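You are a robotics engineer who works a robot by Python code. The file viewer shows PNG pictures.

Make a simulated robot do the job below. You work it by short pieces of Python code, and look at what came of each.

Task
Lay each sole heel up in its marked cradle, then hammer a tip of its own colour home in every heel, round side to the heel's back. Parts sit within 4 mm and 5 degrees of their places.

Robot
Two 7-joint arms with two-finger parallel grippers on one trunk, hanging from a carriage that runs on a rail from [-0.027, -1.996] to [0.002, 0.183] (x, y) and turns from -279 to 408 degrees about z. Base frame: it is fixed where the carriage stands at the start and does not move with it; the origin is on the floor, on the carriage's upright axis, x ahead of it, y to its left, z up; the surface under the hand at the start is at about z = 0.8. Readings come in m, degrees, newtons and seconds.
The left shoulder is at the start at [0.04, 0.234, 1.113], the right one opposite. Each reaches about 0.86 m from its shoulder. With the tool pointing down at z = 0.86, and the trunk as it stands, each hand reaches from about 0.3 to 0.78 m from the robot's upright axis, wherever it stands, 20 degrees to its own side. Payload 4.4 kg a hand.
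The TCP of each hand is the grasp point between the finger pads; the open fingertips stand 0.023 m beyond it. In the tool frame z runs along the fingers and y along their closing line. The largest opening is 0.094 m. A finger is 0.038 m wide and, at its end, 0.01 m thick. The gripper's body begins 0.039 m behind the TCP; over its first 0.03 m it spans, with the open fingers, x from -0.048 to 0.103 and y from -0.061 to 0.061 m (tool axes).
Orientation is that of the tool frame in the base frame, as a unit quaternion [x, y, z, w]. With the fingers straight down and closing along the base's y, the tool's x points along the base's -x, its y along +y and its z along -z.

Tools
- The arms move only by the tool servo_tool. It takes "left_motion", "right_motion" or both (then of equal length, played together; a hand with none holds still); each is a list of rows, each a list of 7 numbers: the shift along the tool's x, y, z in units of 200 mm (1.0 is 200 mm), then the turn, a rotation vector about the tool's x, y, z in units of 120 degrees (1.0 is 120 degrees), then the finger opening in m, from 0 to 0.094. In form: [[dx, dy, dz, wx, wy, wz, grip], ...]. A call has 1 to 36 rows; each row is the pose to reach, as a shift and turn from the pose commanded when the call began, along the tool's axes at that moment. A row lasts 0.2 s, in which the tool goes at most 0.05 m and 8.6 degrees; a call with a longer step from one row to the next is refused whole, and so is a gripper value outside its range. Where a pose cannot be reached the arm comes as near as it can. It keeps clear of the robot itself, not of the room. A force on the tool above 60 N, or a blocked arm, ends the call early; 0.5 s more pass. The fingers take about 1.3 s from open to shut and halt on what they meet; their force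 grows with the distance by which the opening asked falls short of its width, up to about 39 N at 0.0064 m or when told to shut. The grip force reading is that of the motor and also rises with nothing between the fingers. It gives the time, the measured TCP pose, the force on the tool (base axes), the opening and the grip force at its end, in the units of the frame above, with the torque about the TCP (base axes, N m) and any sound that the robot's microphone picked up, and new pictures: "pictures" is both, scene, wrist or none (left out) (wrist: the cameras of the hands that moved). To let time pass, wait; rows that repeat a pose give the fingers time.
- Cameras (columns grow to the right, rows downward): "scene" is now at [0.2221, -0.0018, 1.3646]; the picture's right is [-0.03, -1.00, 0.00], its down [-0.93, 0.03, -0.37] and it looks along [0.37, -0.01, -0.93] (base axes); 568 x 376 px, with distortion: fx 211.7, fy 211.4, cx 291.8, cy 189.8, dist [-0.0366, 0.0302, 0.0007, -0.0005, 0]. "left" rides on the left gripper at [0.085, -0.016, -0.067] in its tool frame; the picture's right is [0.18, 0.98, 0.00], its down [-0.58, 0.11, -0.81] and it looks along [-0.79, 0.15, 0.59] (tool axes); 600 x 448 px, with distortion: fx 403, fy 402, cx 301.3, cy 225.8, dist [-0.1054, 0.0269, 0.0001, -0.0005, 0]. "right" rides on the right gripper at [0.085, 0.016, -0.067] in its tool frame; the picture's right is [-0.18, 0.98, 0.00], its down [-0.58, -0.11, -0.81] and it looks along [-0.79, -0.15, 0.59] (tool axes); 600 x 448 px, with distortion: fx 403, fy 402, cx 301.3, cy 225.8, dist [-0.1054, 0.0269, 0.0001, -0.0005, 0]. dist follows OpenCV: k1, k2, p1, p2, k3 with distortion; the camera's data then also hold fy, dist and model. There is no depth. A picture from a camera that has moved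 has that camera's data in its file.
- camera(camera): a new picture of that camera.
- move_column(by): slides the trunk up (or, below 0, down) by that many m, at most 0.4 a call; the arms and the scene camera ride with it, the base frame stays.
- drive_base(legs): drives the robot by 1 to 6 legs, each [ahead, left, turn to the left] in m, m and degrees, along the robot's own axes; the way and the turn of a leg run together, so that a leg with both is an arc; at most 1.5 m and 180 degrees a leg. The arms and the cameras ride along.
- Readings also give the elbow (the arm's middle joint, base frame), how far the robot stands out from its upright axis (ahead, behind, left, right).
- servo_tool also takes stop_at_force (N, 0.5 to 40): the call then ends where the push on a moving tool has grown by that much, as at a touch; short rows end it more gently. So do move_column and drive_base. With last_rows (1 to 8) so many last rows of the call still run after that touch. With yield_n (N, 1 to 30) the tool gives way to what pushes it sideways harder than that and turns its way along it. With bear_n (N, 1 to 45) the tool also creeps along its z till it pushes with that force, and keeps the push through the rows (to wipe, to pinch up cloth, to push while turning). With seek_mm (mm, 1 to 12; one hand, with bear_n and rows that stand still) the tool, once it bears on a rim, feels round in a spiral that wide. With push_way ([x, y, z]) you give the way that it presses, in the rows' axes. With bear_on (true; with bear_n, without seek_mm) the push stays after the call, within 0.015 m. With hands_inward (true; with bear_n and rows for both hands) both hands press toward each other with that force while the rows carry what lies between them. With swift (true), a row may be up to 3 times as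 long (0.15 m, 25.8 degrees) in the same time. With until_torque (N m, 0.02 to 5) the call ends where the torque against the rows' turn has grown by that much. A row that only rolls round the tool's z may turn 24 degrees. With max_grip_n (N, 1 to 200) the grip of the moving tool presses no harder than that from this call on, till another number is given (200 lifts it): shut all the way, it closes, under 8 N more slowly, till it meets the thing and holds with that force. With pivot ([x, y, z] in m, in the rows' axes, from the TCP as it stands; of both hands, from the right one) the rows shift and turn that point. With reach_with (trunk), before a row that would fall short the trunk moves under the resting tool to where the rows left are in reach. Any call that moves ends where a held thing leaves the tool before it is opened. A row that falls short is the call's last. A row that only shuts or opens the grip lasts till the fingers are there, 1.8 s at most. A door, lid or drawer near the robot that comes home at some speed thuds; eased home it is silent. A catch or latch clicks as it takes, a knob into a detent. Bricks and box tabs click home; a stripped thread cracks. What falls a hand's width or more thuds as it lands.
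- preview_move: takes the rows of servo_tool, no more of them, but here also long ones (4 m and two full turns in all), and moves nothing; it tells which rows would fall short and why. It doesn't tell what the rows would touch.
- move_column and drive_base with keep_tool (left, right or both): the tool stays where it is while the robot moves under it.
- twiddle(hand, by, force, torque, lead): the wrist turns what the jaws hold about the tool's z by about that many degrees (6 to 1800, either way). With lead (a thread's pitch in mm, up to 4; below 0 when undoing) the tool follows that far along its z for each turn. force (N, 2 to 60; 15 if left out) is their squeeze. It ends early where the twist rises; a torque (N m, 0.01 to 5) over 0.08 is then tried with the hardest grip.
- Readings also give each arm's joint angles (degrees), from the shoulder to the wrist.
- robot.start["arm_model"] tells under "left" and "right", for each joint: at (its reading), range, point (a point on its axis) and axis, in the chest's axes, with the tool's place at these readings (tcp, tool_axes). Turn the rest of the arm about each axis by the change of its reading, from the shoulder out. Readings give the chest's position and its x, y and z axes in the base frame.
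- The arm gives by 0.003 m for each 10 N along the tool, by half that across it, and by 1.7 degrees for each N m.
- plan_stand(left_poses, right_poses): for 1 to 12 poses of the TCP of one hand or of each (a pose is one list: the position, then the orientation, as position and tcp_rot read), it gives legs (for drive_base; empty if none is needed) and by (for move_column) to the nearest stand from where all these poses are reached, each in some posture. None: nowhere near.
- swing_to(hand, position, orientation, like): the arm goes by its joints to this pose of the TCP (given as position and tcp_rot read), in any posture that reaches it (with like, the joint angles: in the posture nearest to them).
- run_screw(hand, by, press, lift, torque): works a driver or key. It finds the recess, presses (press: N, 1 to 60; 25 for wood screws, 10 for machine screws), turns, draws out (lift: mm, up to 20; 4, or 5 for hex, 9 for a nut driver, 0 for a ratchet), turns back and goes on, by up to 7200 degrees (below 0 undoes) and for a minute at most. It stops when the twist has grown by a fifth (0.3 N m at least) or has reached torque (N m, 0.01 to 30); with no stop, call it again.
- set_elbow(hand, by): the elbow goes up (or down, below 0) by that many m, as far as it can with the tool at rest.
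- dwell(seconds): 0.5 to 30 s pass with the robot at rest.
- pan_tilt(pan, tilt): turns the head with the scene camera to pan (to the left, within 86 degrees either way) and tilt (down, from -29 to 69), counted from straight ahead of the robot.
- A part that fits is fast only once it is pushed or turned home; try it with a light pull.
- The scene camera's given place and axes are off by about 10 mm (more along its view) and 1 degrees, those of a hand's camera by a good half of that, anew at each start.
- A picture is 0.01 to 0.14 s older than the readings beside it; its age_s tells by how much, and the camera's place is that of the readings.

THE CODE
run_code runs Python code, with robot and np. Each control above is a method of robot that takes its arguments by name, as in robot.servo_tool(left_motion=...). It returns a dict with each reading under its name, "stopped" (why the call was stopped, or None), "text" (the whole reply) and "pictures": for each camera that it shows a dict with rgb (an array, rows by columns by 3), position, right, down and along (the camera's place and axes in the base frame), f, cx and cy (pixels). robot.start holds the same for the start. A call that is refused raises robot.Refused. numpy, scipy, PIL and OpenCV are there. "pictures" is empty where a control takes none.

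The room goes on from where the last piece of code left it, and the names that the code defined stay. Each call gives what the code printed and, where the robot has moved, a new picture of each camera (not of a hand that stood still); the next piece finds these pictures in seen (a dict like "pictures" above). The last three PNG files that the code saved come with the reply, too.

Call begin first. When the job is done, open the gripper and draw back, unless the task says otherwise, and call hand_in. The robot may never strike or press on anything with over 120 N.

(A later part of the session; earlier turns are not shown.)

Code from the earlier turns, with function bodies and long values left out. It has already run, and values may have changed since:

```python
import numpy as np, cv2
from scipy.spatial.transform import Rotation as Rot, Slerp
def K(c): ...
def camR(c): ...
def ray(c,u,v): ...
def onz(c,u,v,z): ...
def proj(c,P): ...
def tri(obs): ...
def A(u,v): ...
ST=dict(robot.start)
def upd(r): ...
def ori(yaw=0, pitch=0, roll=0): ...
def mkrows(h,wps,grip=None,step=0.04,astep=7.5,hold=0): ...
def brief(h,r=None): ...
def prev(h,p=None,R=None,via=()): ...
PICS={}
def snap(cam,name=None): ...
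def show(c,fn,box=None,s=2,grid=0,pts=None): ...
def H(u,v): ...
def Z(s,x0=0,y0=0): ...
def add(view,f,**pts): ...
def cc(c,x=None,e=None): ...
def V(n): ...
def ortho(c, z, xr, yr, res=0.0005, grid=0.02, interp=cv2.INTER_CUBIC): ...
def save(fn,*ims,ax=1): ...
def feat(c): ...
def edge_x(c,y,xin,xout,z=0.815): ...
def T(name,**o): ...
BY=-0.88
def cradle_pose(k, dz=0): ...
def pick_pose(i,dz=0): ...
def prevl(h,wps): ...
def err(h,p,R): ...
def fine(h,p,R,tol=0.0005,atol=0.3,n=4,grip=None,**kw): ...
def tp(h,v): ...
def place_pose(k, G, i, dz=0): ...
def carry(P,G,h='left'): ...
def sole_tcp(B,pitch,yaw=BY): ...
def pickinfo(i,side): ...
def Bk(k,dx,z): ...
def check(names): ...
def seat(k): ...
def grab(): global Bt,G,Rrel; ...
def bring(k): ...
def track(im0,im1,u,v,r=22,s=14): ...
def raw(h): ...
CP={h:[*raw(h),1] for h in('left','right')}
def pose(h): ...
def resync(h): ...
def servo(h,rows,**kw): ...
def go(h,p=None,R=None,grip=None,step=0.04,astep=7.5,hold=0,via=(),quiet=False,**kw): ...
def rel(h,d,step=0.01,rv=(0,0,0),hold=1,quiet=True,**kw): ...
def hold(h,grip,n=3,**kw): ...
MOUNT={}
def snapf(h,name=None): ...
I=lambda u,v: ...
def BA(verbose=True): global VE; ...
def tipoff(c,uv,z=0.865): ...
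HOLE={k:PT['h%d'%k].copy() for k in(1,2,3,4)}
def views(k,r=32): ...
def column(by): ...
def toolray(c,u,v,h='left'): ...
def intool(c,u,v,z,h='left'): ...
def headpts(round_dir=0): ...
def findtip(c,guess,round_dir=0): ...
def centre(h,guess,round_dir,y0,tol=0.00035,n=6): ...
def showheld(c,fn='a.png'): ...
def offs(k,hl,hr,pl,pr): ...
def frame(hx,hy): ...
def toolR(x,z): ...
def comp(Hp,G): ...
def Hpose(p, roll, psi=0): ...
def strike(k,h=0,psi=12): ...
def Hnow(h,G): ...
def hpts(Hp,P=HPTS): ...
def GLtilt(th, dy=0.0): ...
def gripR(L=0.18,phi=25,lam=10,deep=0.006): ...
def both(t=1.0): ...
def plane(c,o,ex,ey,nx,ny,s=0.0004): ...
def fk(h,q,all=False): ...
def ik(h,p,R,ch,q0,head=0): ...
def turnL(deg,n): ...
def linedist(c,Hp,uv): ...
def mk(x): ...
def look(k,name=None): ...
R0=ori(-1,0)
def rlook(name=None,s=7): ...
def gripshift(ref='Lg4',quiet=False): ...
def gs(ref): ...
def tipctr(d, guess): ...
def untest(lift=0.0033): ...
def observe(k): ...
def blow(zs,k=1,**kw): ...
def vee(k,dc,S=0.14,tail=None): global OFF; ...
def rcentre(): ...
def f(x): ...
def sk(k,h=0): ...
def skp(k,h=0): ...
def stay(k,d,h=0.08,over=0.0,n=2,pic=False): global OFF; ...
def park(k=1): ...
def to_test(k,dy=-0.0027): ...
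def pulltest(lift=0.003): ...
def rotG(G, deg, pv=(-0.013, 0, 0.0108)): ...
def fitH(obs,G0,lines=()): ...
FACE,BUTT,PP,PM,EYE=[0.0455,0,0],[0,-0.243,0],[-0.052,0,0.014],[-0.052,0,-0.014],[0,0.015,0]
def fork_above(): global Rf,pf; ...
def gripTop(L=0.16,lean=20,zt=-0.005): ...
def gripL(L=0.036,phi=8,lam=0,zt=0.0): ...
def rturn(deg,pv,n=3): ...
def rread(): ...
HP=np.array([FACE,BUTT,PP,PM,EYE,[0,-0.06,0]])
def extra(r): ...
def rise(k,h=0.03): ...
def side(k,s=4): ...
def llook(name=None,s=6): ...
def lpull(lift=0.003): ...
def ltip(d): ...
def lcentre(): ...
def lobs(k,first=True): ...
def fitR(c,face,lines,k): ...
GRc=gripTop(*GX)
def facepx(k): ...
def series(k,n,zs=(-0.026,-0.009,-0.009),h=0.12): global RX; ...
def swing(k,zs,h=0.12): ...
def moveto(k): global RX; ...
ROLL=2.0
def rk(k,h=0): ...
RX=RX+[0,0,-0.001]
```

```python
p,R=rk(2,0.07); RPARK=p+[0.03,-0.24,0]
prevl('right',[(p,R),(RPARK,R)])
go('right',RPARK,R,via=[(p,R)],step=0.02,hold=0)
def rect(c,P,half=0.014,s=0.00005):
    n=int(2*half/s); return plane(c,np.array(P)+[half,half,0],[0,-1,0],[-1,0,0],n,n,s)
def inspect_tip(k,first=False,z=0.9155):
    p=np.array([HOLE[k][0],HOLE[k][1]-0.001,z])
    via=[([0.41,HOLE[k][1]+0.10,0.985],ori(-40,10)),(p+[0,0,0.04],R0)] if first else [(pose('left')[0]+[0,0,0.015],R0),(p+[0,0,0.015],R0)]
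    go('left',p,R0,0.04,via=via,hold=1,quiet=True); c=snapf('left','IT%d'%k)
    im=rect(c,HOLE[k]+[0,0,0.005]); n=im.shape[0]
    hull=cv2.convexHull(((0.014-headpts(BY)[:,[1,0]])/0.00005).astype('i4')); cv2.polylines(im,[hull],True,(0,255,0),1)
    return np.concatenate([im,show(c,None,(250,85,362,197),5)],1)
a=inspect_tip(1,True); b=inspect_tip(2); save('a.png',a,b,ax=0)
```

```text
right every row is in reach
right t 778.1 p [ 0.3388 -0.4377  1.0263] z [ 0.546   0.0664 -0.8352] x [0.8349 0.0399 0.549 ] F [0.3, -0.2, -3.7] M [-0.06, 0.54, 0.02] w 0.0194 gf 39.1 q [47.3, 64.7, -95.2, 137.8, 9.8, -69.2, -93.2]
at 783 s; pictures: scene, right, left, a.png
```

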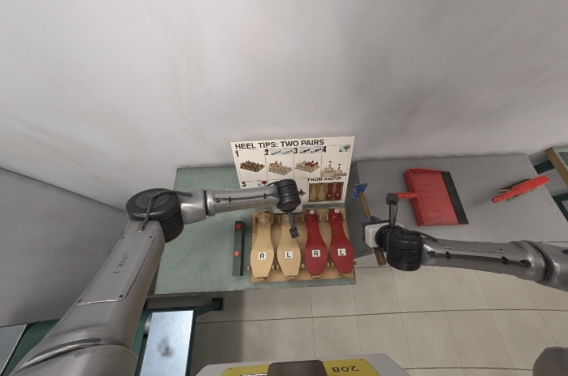

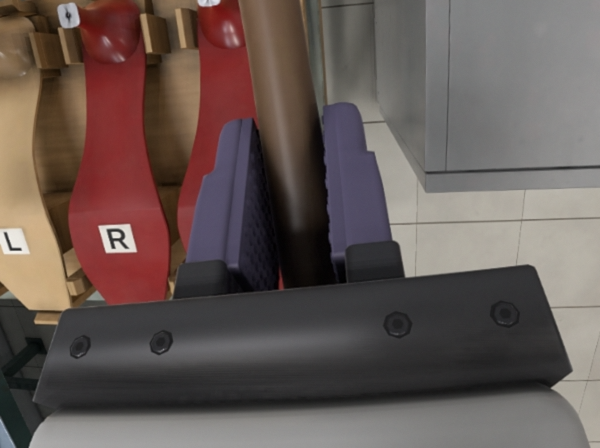

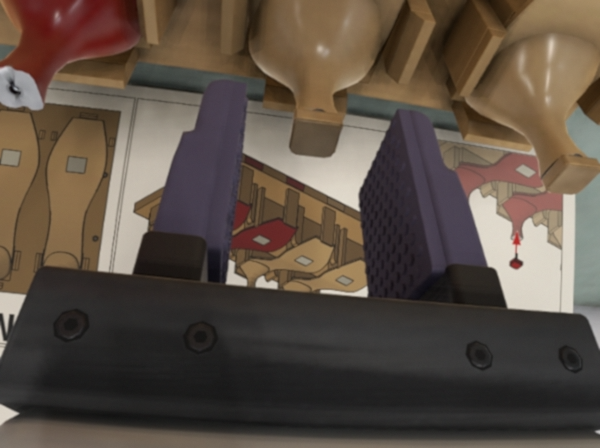

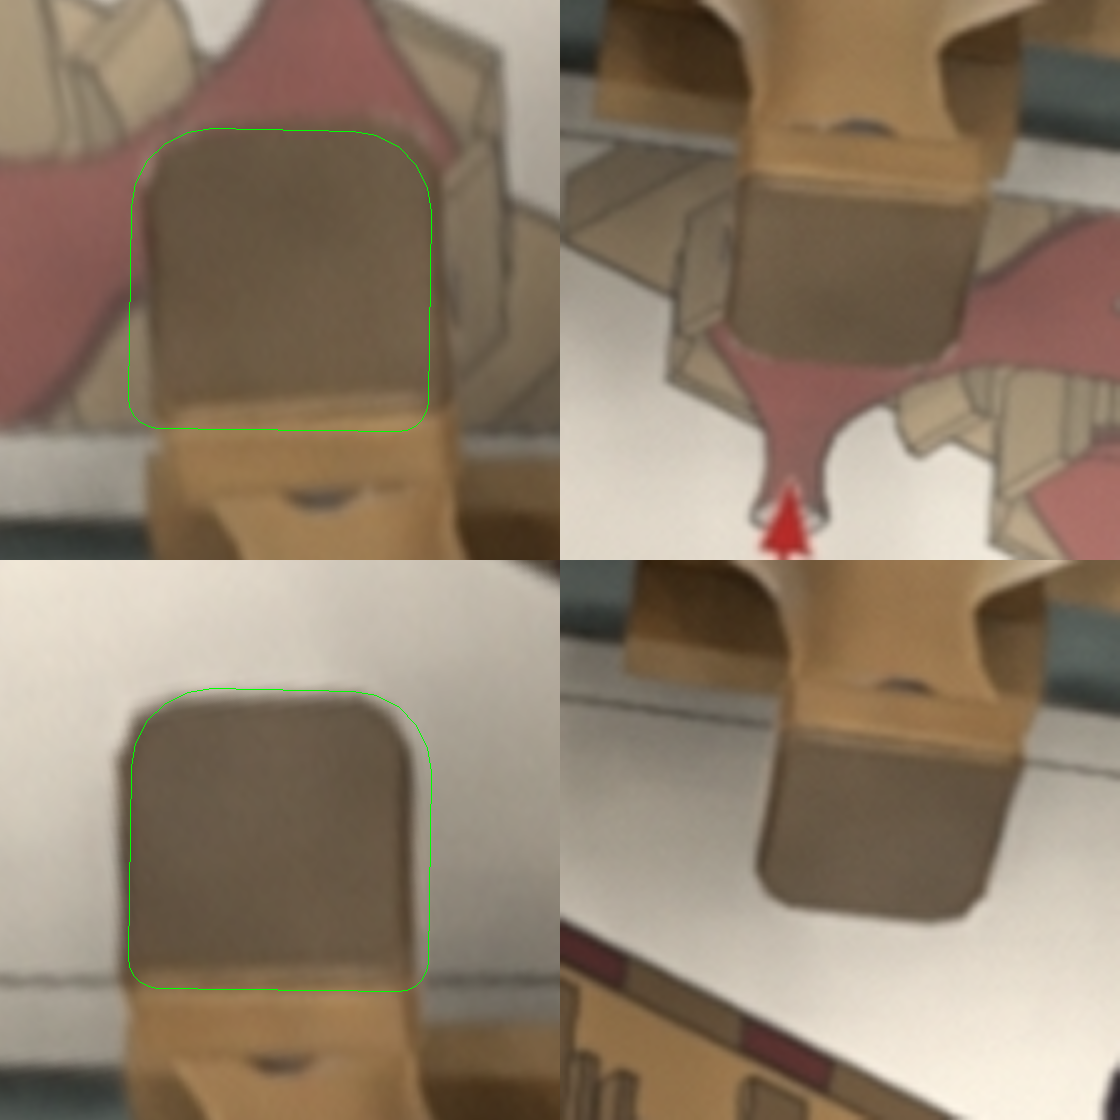

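```python
def tipyaw(c,k):
    # angle of the front and side edges of the tip's top in the rectified view
    im=rect(c,HOLE[k]+[0,0,0.005]).astype('f4'); g=cv2.GaussianBlur(im[...,0],(0,0),4); gy=np.gradient(g,axis=0)
    xs=np.arange(200,371,6); y0=360+np.argmax(gy[360:450,220:350].mean(1)); ys=[]
    for x in xs:
        w=gy[y0-22:y0+23,x-3:x+4].mean(1).clip(0)**3; ys.append(y0-22+(w*np.arange(45)).sum()/w.sum())
    return -np.degrees(np.arctan(np.polyfit(xs,ys,1)[0]))
for n,k in [('TL_turned',1),('TL_ok',1),('TL_ok1',1),('IT1',1),('IT2',2)]: print(n,round(tipyaw(cc(PICS[n]),k),1))
p=pose('left')[0]; go('left',[p[0],p[1]+0.0005,0.9093],R0,0.034,step=0.004,hold=1)
lcentre(); lpull(0.003)
```

```text
TL_turned 2.3
TL_ok 3.4
TL_ok1 -3.2
IT1 -0.3
IT2 -1.3
left t 784.1 p [ 0.4315 -0.1873  0.9095] z [-0.0005 -0.0005 -1.    ] x [-0.9998  0.0176  0.0005] F [-0.9, 0.7, -0.8] M [0.01, -0.01, 0.0] w 0.0339 gf 0.1 q [58.3, 14.5, -100.5, 85.8, 59.1, -71.3, 78.6]  
[-3  0] 0.69
[-3  0] 0.69
[ 1 -1] 0.7
[-1  0] 0.69
left t 789.0 p [ 0.4313 -0.188   0.9103] z [-0.0012 -0.0008 -1.    ] x [-0.9998  0.0178  0.0011] F [-0.5, 0.3, -0.1] M [0.02, 0.0, 0.01] w 0.0146 gf 6.3 q [58.9, 14.3, -101.2, 85.8, 59.7, -70.8, 78.9]  
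left t 791.0 p [ 0.4312 -0.1878  0.9132] z [-0.0013 -0.0007 -1.    ] x [-0.9998  0.0178  0.0013] F [0.3, -0.6, -0.7] M [0.02, -0.01, 0.0] w 0.0146 gf 6.3 q [59.0, 14.3, -101.1, 86.1, 59.7, -71.2, 79.1]  
lifted 0.0015999999999999348
at 791 s; pictures: scene, left, a.png
```

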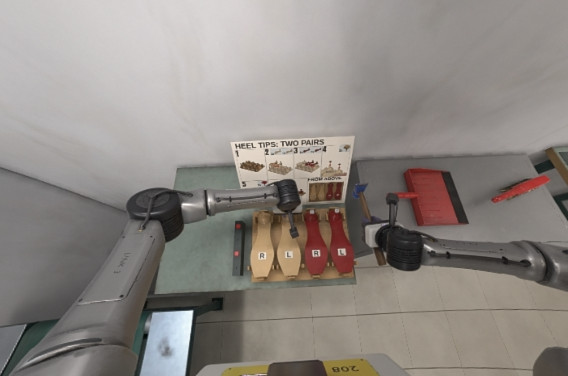

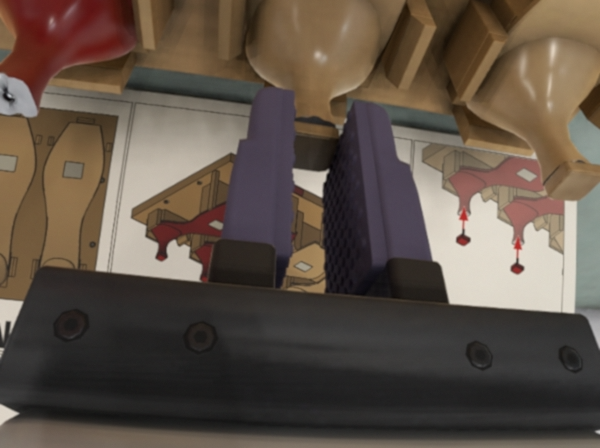

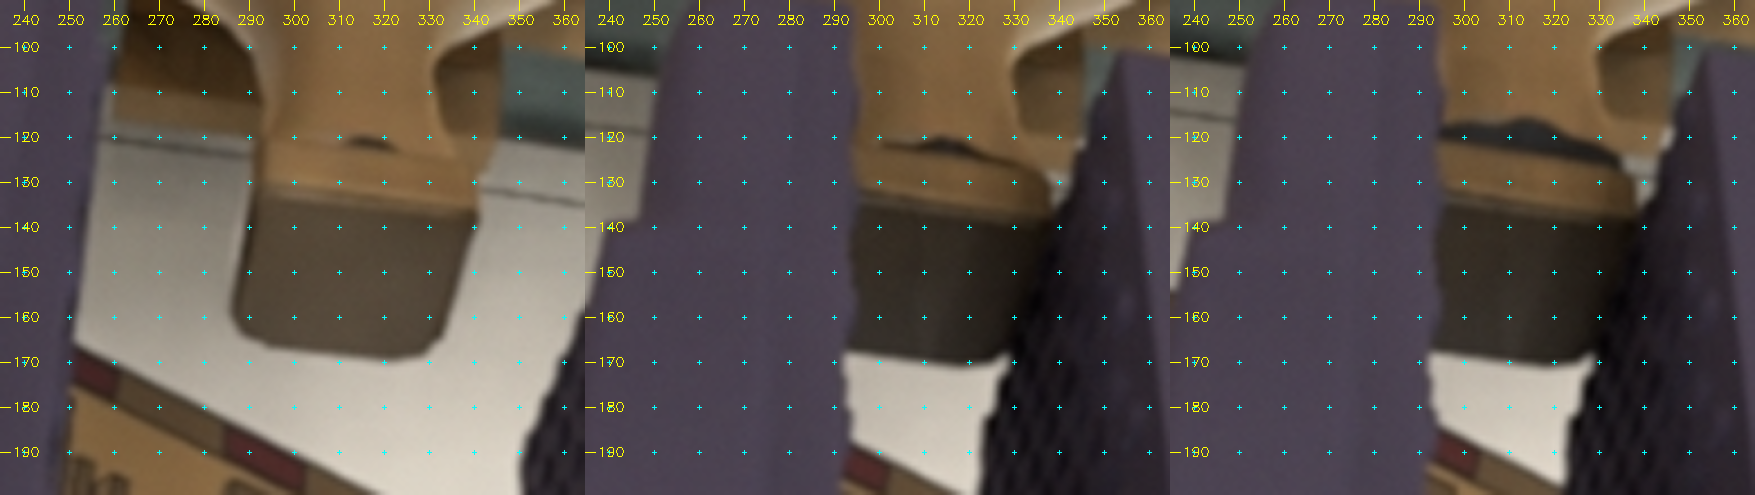

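```python
def lrelease(d=0.003):
    rel('left',[0,0,-d],step=0.001,hold=1,stop_at_force=5,quiet=False)
    hold('left',0.034,5); a=llook(None,4.5); rel('left',[0,0,0.03],step=0.015,hold=0); return a
a=lrelease(); save('b.png',a)
R90=ori(90,0); TR=np.array([0.3953,0.0047,0.865])
prevl('left',[(np.array([0.42,-0.08,0.97]),ori(30,0)),(TR+[0,0,0.09],R90),(TR+[0,0,0.017],R90)])
go('left',TR+[0,0,0.045],R90,0.034,via=[([0.42,-0.08,0.97],ori(30,0)),(TR+[0,0,0.09],R90)],hold=1)
c=snapf('left'); P,q,hull=findtip(c,TR,90); print(P,q); u,v=np.round(proj(c,P)[0])
save('a.png',show(c,None,(u-45,v-45,u+45,v+45),9,10,hull))
```

```text
left t 792.3 p [ 0.4312 -0.1879  0.9102] z [-0.0017 -0.0006 -1.    ] x [-0.9998  0.0178  0.0017] F [-1.0, -0.1, 1.7] M [0.02, 0.04, 0.01] w 0.0146 gf 5.5 q [58.8, 14.3, -101.1, 85.6, 59.8, -70.9, 78.7]  
left t 793.8 p [ 0.4313 -0.1877  0.9103] z [-0.002  -0.0005 -1.    ] x [-0.9998  0.0179  0.002 ] F [-0.4, 0.3, 0.0] M [-0.01, 0.03, 0.0] w 0.0335 gf 0.1 q [58.8, 14.3, -101.1, 85.5, 59.8, -70.9, 78.6]  
left every row is in reach
left t 798.3 p [0.3946 0.0057 0.9099] z [ 0.0009 -0.     -1.    ] x [-0.0009 -1.     -0.    ] F [-0.3, 1.1, 0.0] M [0.03, 0.0, -0.04] w 0.0335 gf 0.1 q [45.5, 43.3, -86.8, 104.3, 50.6, -72.3, 156.4]  
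[0.3948 0.0034 0.865 ] 1.0634801180770852
at 798 s; pictures: scene, left, b.png, a.png
```

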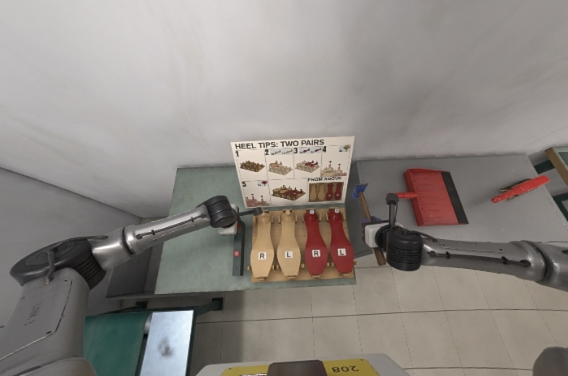

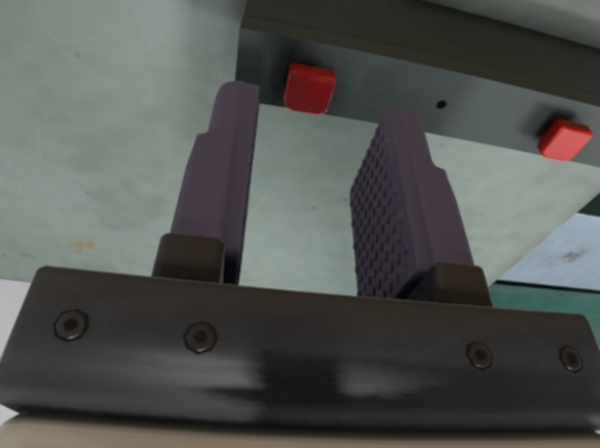

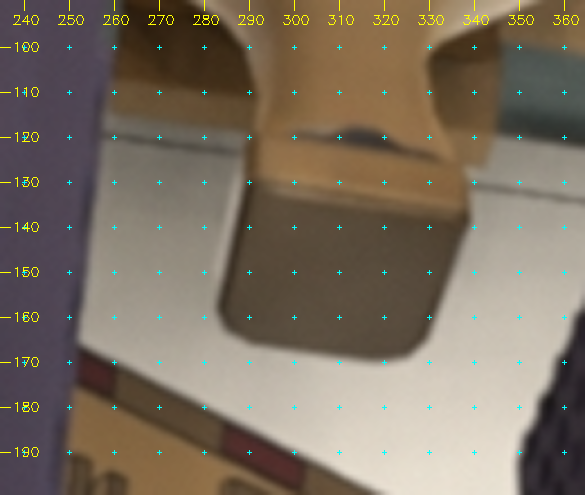

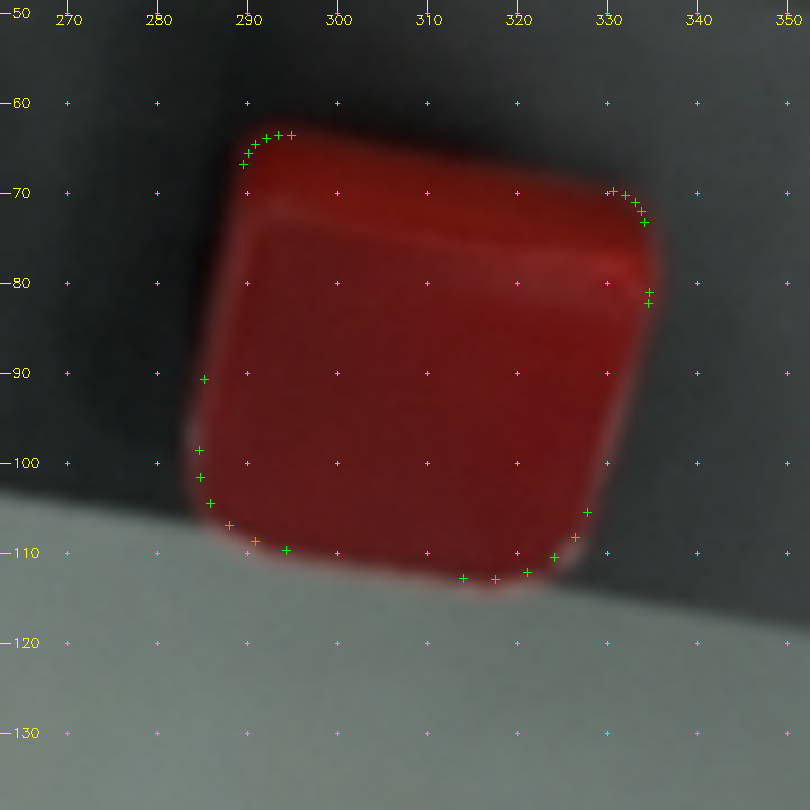

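```python
R90=ori(89.5,0)
go('left',[P[0]+0.00085,P[1]+0.001,0.8817],R90,0.034,step=0.01,hold=1)
c,P,hull=centre('left',P,89.5,0.00085); u,v=np.round(proj(c,P)[0]); print(P); brief('left')
save('a.png',show(c,None,(u-70,v-50,u+70,v+50),7,10,hull))
```

```text
left t 799.3 p [0.3955 0.0043 0.8815] z [ 0.0004 -0.0004 -1.    ] x [-0.0094 -1.      0.0004] F [-0.1, -0.6, -0.3] M [0.01, 0.0, 0.01] w 0.0335 gf 0.1 q [43.5, 41.0, -87.2, 99.5, 49.2, -69.7, 154.7]  
tip in tool [-1.76  0.78 16.45] area 1.06
[0.3948 0.006  0.865 ]
left t 799.3 p [0.3955 0.0043 0.8815] z [ 0.0004 -0.0004 -1.    ] x [-0.0094 -1.      0.0004] F [-0.1, -0.6, -0.3] M [0.01, 0.0, 0.01] w 0.0335 gf 0.1 q [43.5, 41.0, -87.2, 99.5, 49.2, -69.7, 154.7]
at 799 s; pictures: scene, left, a.png
```

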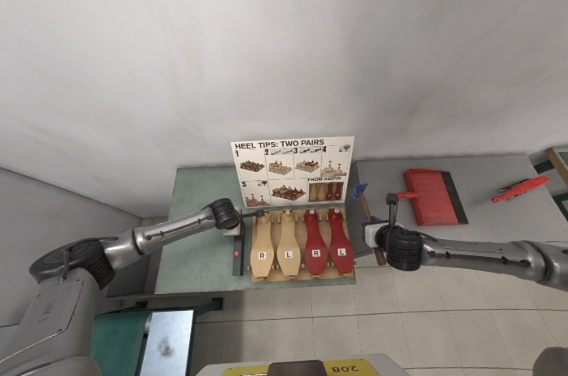

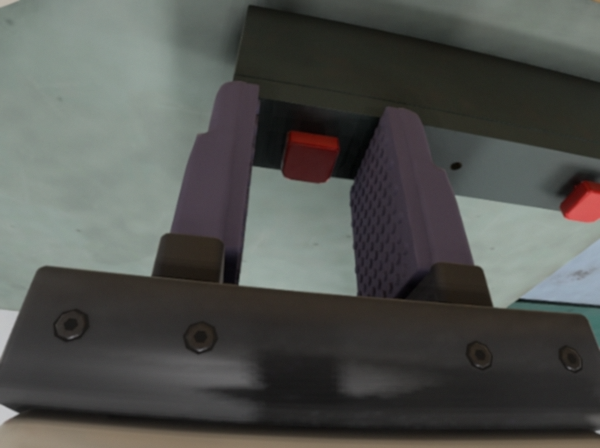

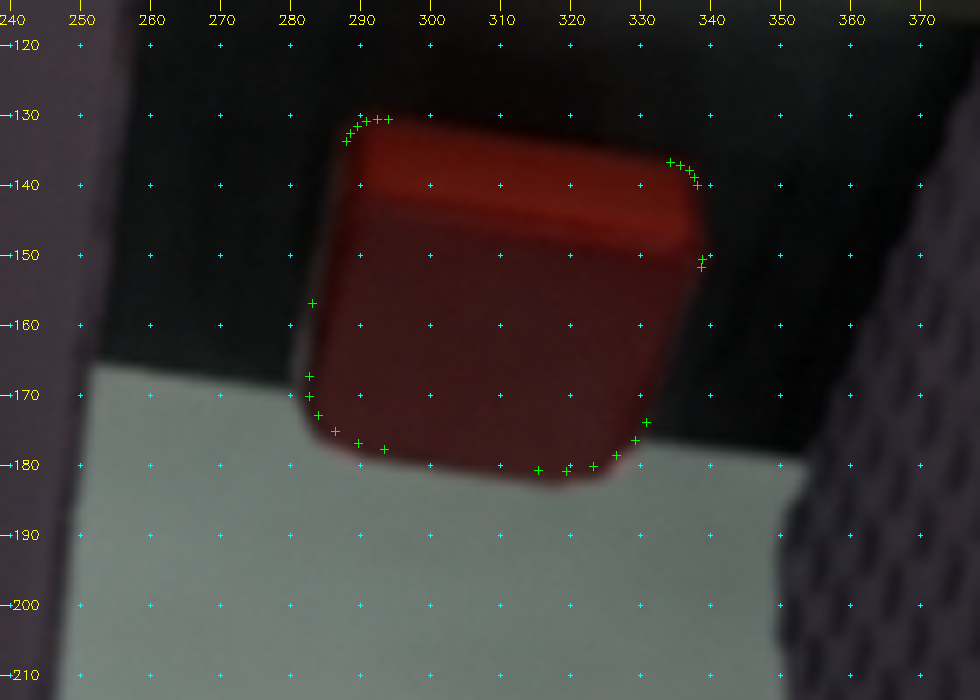

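```python
hold('left',0.0,8,max_grip_n=25)
rel('left',[0,0,0.02],step=0.002,hold=1,quiet=False)
hold('left',0.0,3,max_grip_n=200)
rel('left',[0,0,0.04],step=0.02,hold=1)
c=snapf('left','RT1'); showheld(c)
```

```text
left t 801.8 p [0.3955 0.0042 0.8811] z [ 0.0006 -0.0006 -1.    ] x [-0.0098 -1.      0.0006] F [-0.3, -0.4, 0.0] M [0.01, 0.0, 0.03] w 0.014 gf 22.9 q [43.5, 41.1, -87.1, 99.4, 49.3, -69.7, 154.6]  
left t 804.3 p [0.3955 0.0043 0.9012] z [ 0.0007 -0.0002 -1.    ] x [-0.01   -0.9999  0.0002] F [0.6, -0.4, 0.2] M [0.04, -0.01, 0.03] w 0.014 gf 22.5 q [45.4, 42.3, -87.1, 102.8, 50.5, -71.9, 155.8]  
left t 805.0 p [0.3954 0.0044 0.9013] z [ 0.0008 -0.     -1.    ] x [-0.0102 -0.9999 -0.    ] F [0.5, -0.7, 0.4] M [0.02, -0.02, 0.01] w 0.0138 gf 39.0 q [45.4, 42.3, -87.1, 102.8, 50.5, -71.9, 155.8]
at 806 s; pictures: scene, left, a.png
```

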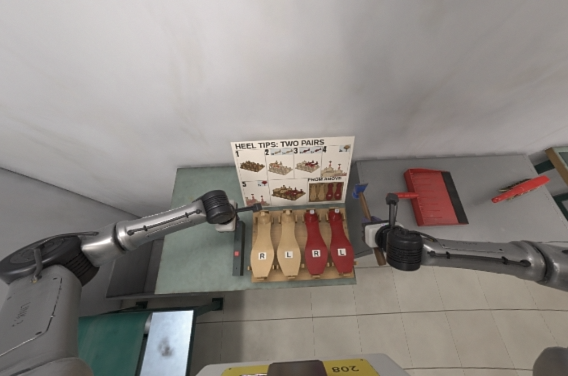

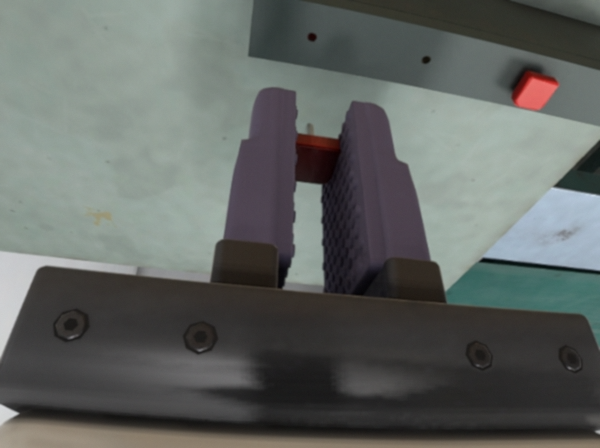

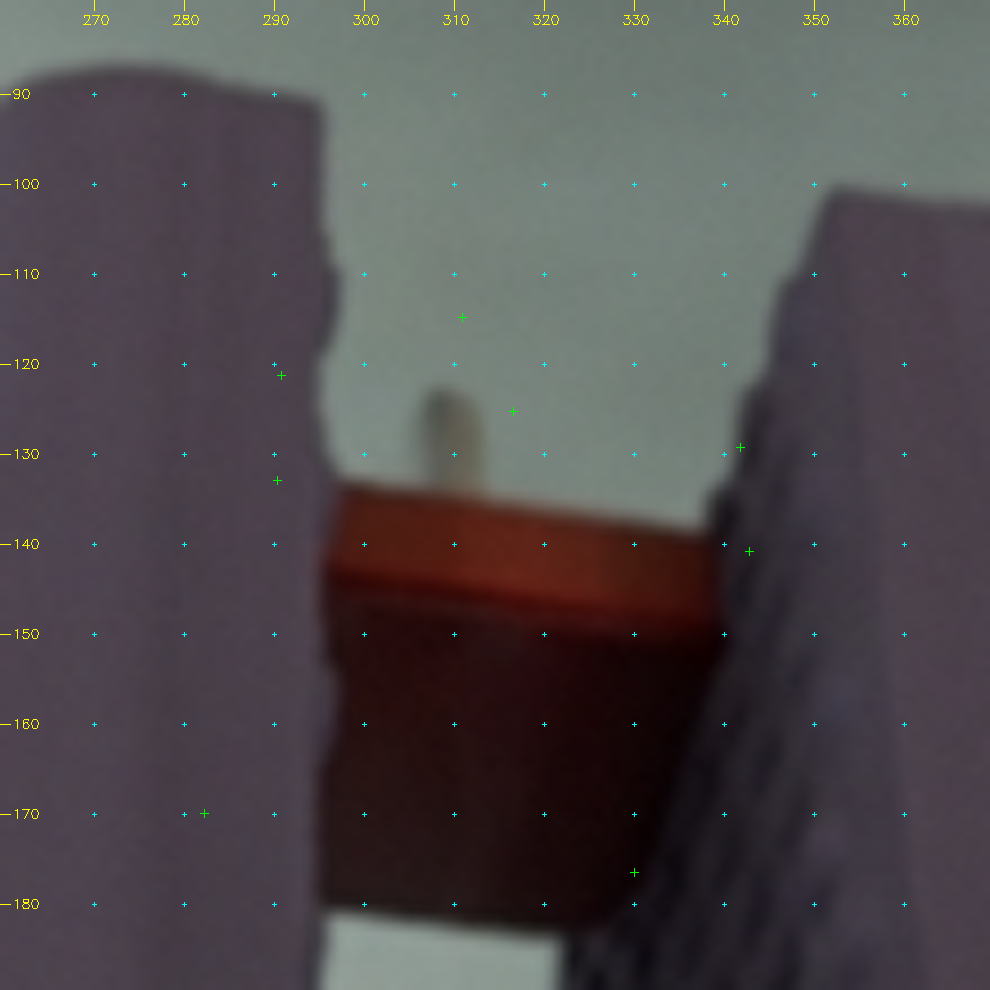

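```python
def pin_from(px,zt):
    t,Rm=MOUNT['left']; c=cc(snapf('left')) if False else cc(PICS['RT1']); pL=c['position']; 
    d=ray(c,*px); d=np.array(d).ravel()[-3:]; Rt=Rot.from_matrix(np.c_[c['right'],c['down'],c['along']])*Rm.inv(); d=Rt.inv().apply(d)
    return t+d*(zt-t[2])/d[2]
print(pin_from((310,114.5),0.0365),pin_from((309.6,124.6),0.035))
PIN=pin_from((309.6,124.6),0.035)
def over(k,h): return HOLE[k]+[0,0,h]-R0.apply(PIN)
go('left',over(3,0.004),R0,0.0,via=[([0.42,-0.10,0.975],ori(35,0)),(over(3,0.045),R0)],hold=1)
def pinlook(k,name='I2'):
    c=snapf('left',name); p,R=pose('left'); e=p+R.apply(PIN); below=np.r_[e[:2],HOLE[k][2]]
    print('pin height',round(e[2]-HOLE[k][2],4),'pin px',proj(c,e).round(1),'drop px',proj(c,below).round(1))
    return show(c,None,(280,85,340,145),14,5,proj(c,[e,below]))
save('a.png',pinlook(3))
```

```text
[0.0056 0.0023 0.0365] [0.0028 0.0027 0.035 ]
left t 809.6 p [ 0.4336 -0.2809  0.923 ] z [-0.0007  0.0013 -1.    ] x [-0.9999  0.0163  0.0007] F [0.2, -0.2, -0.6] M [-0.05, -0.01, -0.03] w 0.0138 gf 39.6 q [58.8, 0.7, -99.7, 73.8, 61.6, -73.3, 79.5]  
pin height 0.0031 pin px [[317.8 113.3]] drop px [[317.7 107.3]]
at 810 s; pictures: scene, left, a.png
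```

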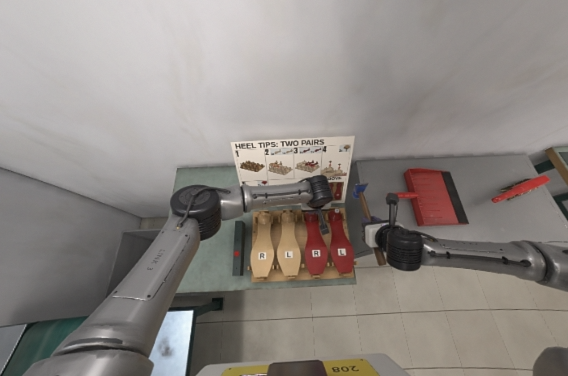

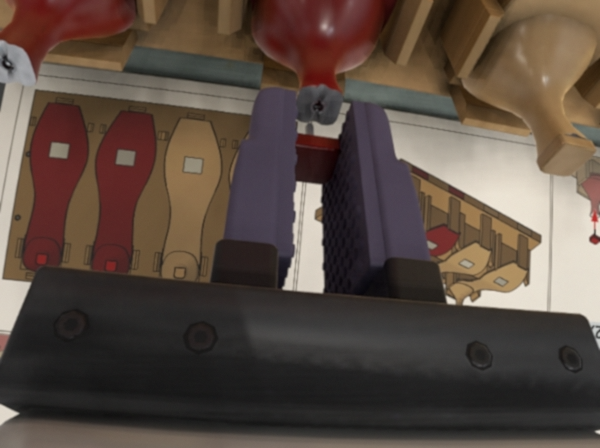

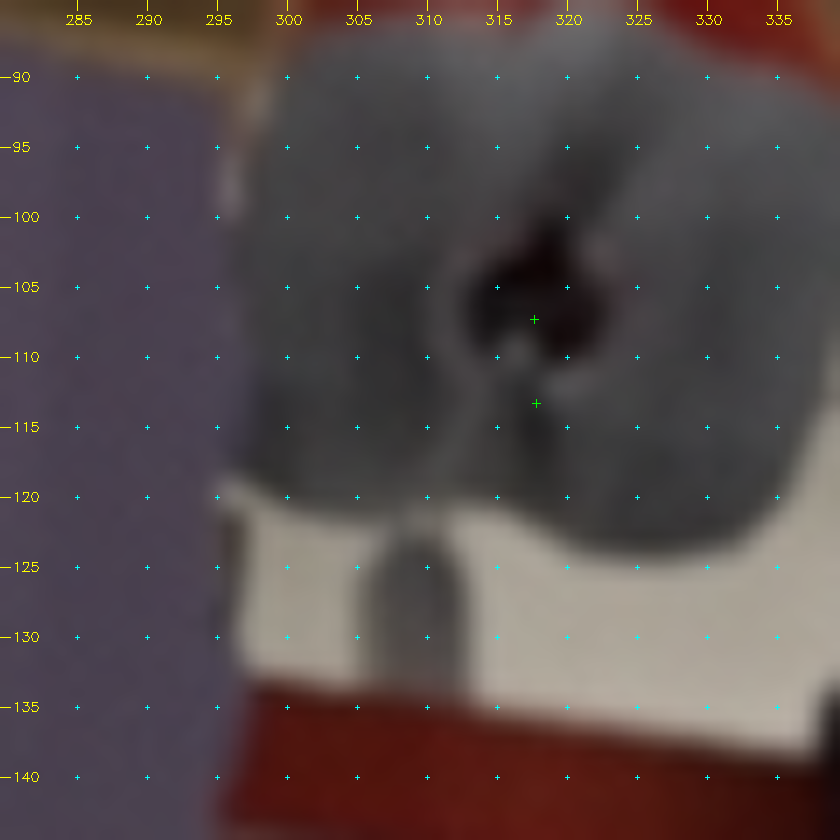

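```python
def setpin(px,zt):
    c=snapf('left'); p,R=pose('left'); return R.inv().apply(onz(c,*px,p[2]-zt)-p)
print(setpin((310,114.5),0.0365)); PIN=setpin((309.4,124.8),0.035); print(PIN)
def findhole(c,k):
    u,v=np.round(proj(c,HOLE[k])[0]).astype(int); g=cv2.GaussianBlur(c['rgb'].astype('f4').mean(2),(0,0),2.0)
    w=g[v-12:v+10,u-10:u+11]; y,x=np.unravel_index(w.argmin(),w.shape); y+=v-12; x+=u-10
    ww=g[y-5:y+6,x-5:x+6]; m=(np.percentile(ww,55)-ww).clip(0); Y,X=np.mgrid[-5:6,-5:6]
    return np.array([x+(m*X).sum()/m.sum(),y+(m*Y).sum()/m.sum()])
def align(k,tol=0.0004,n=5):
    for i in range(n):
        c=snapf('left'); p,R=pose('left'); e=p+R.apply(PIN); h=findhole(c,k); H=onz(c,*h,HOLE[k][2]); d=H-e
        print('hole px',h.round(1),'hole-pin mm',np.round(d*1000,2))
        if np.hypot(*d[:2])<tol: break
        rel('left',[d[0]*0.9,d[1]*0.9,0],step=0.002)
align(3,n=1); align(3,n=3,tol=0.0006)
save('a.png',pinlook(3))
```

```text
[0.0007 0.0006 0.0365]
[-0.0023  0.001   0.035 ]
hole px [318.  105.3] hole-pin mm [-5.87  1.73 -3.09]
hole px [311.  112.1] hole-pin mm [-2.69  0.04 -3.23]
hole px [311.4 119.6] hole-pin mm [ 0.37  0.79 -3.28]
hole px [311.2 119.7] hole-pin mm [ 0.43  0.72 -3.28]
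pin height 0.0036 pin px [[309.4 124.8]] drop px [[309.3 117.9]]
at 812 s; pictures: scene, left, a.png
```

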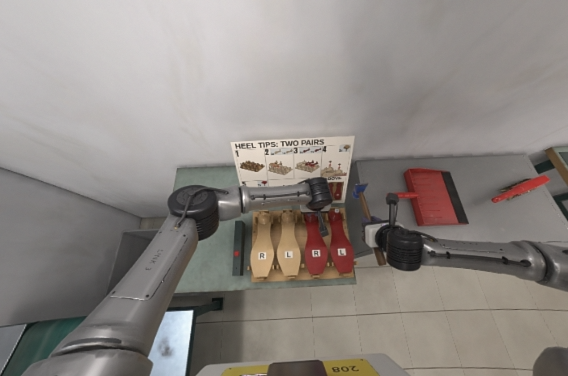

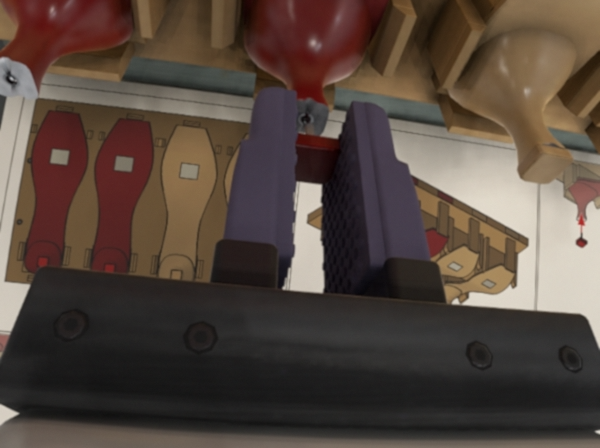

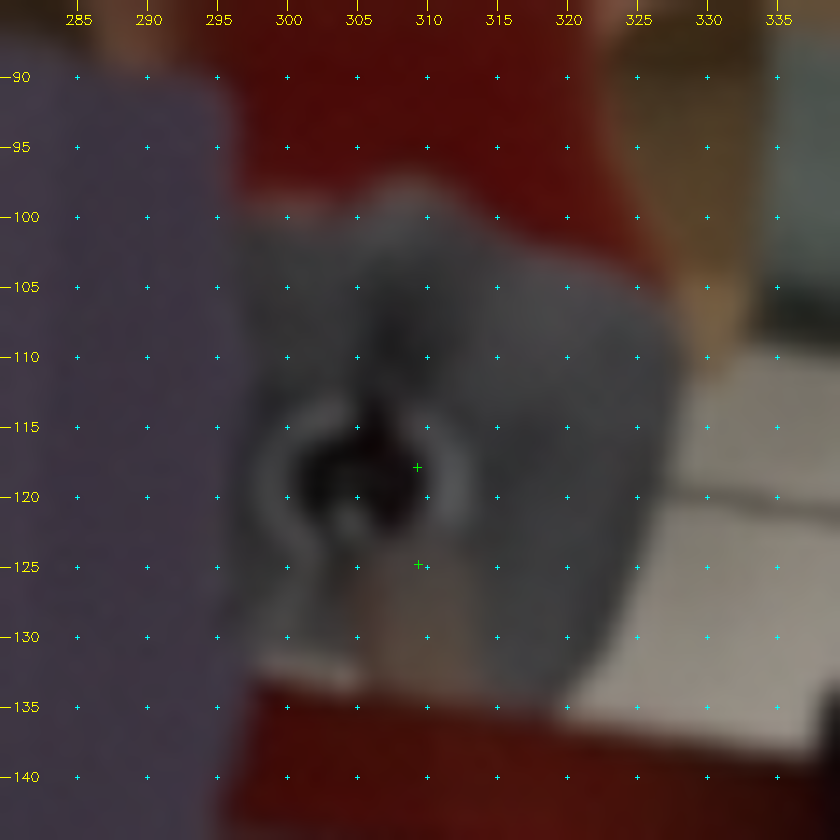

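```python
def findhole(c,k):
    p,R=pose('left'); e=p+R.apply(PIN); u,v=np.round(proj(c,np.r_[e[:2],HOLE[k][2]])[0]).astype(int)
    g=cv2.GaussianBlur(c['rgb'].astype('f4').mean(2),(0,0),2.0); u0=max(u-10,301)
    w=g[v-14:min(v+8,126),u0:u+14]; y,x=np.unravel_index(w.argmin(),w.shape); y+=v-14; x+=u0
    ww=g[y-5:y+6,x-5:x+6]; m=(np.percentile(ww,55)-ww).clip(0); Y,X=np.mgrid[-5:6,-5:6]
    return np.array([x+(m*X).sum()/m.sum(),y+(m*Y).sum()/m.sum()])
align(3,n=4,tol=0.0005); a=pinlook(3)
z0=pose('left')[0][2]
r=rel('left',[0,0,-0.007],step=0.001,hold=1,stop_at_force=4,quiet=False)
save('a.png',a,pinlook(3))
```

```text
hole px [305.5 117.7] hole-pin mm [ 0.16 -1.27 -3.56]
hole px [312.6 118.5] hole-pin mm [ 0.1   1.14 -3.61]
hole px [308.6 117. ] hole-pin mm [-0.15 -0.29 -3.75]
pin height 0.0037 pin px [[309.4 124.8]] drop px [[309.3 117.5]]
left t 816.1 p [ 0.4274 -0.2785  0.9166] z [-0.0011  0.0018 -1.    ] x [-0.9999  0.014   0.0011] F [1.3, 0.2, 0.7] M [-0.03, -0.05, 0.03] w 0.0138 gf 38.9 q [58.1, 1.1, -99.8, 74.6, 60.7, -73.3, 80.1]  
pin height -0.0033 pin px [[309.4 124.8]] drop px [[309.5 131.5]]
at 816 s; pictures: scene, left, a.png
```

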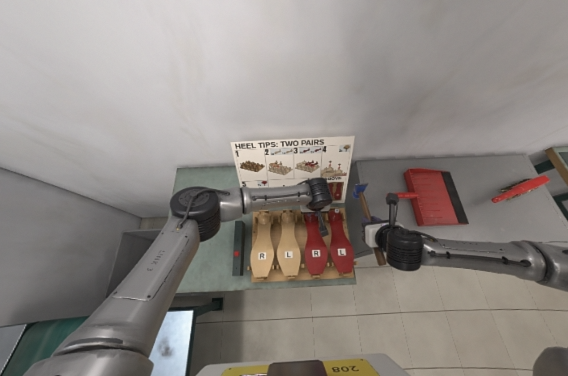

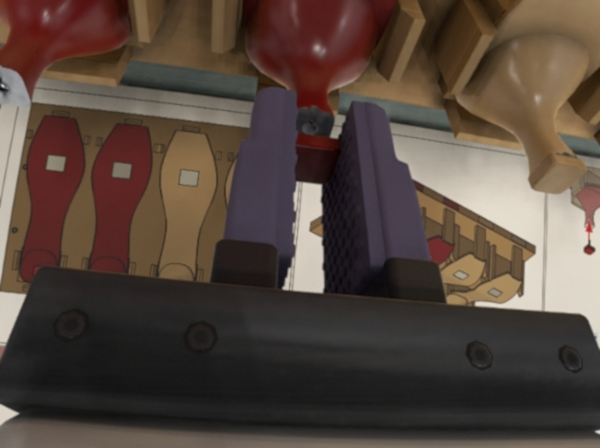

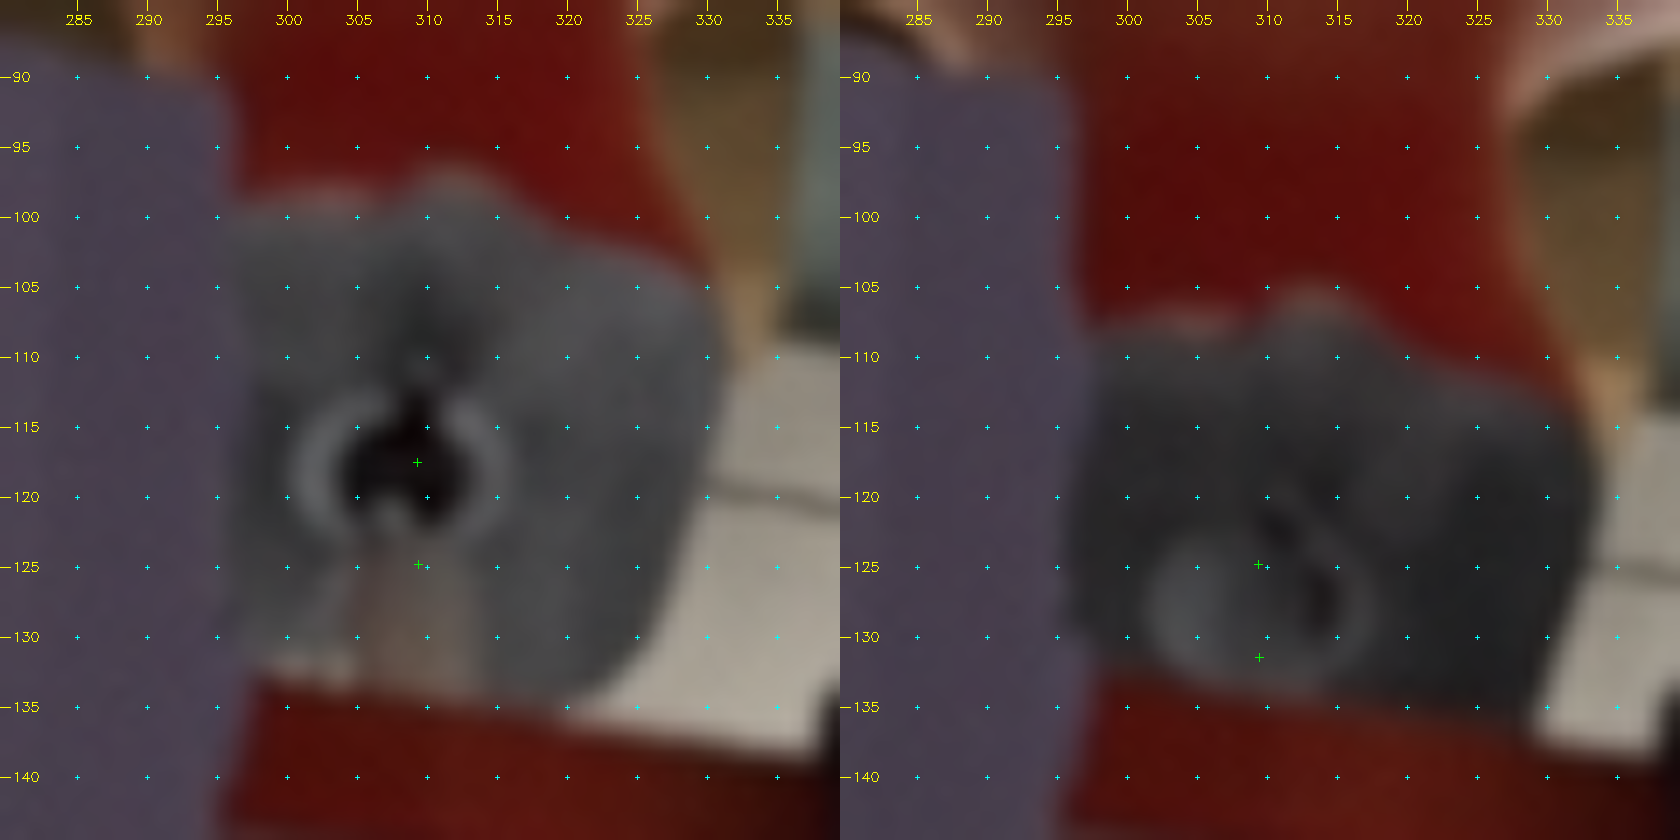

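```python
r=rel('left',[0,0,-0.005],step=0.001,hold=1,stop_at_force=4,quiet=False); a=llook(None,4.5)
if not r['stopped']: r=rel('left',[0,0,-0.008],step=0.001,hold=1,stop_at_force=4,quiet=False)
save('a.png',a,llook(None,4.5))
```

```text
left t 817.6 p [ 0.4275 -0.2787  0.9119] z [-0.0009  0.0019 -1.    ] x [-0.9999  0.0137  0.0009] F [0.5, 0.8, 0.3] M [0.0, -0.02, 0.0] w 0.0138 gf 38.6 q [58.2, 0.8, -100.9, 73.7, 61.2, -72.2, 80.1]  
left t 819.5 p [ 0.4287 -0.2792  0.9076] z [-0.0009  0.0019 -1.    ] x [-0.9999  0.0137  0.0009] F [0.3, -0.1, 0.8] M [-0.02, -0.02, 0.02] w 0.0138 gf 38.6 q [57.8, 0.6, -100.9, 73.2, 60.9, -71.9, 79.9] STOP stopped in row 7 (left hand): the force on the tool changed by as much as was asked; the commanded pose now lies on the row's line, as far along as the tool got
at 819 s; pictures: scene, left, a.png
```

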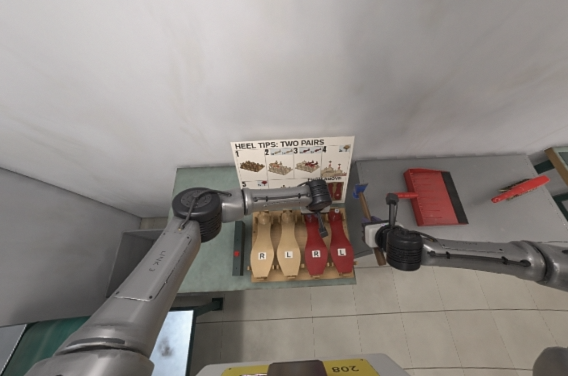

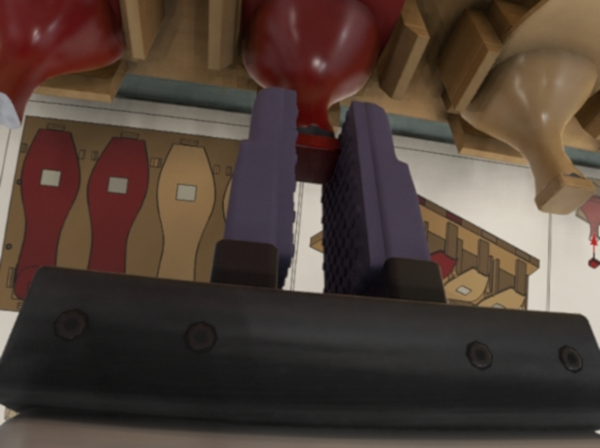

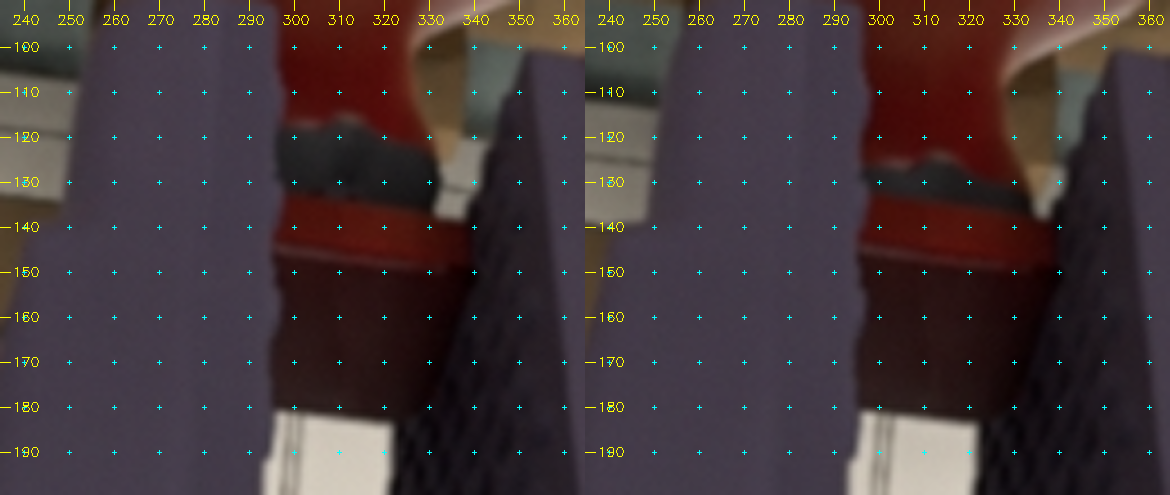

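```python
hold('left',0.03,6); a=llook('R3a',6)
rel('left',[0,0,0.008],step=0.004,hold=1); save('a.png',a,llook('R3b',6))
```

```text
left t 821.5 p [ 0.4285 -0.2792  0.9075] z [-0.0015  0.0019 -1.    ] x [-0.9999  0.0129  0.0015] F [-0.3, -0.2, 0.2] M [-0.03, 0.0, -0.03] w 0.0299 gf 0.1 q [57.8, 0.7, -100.9, 73.2, 60.9, -71.9, 79.9]
at 822 s; pictures: scene, left, a.png
```

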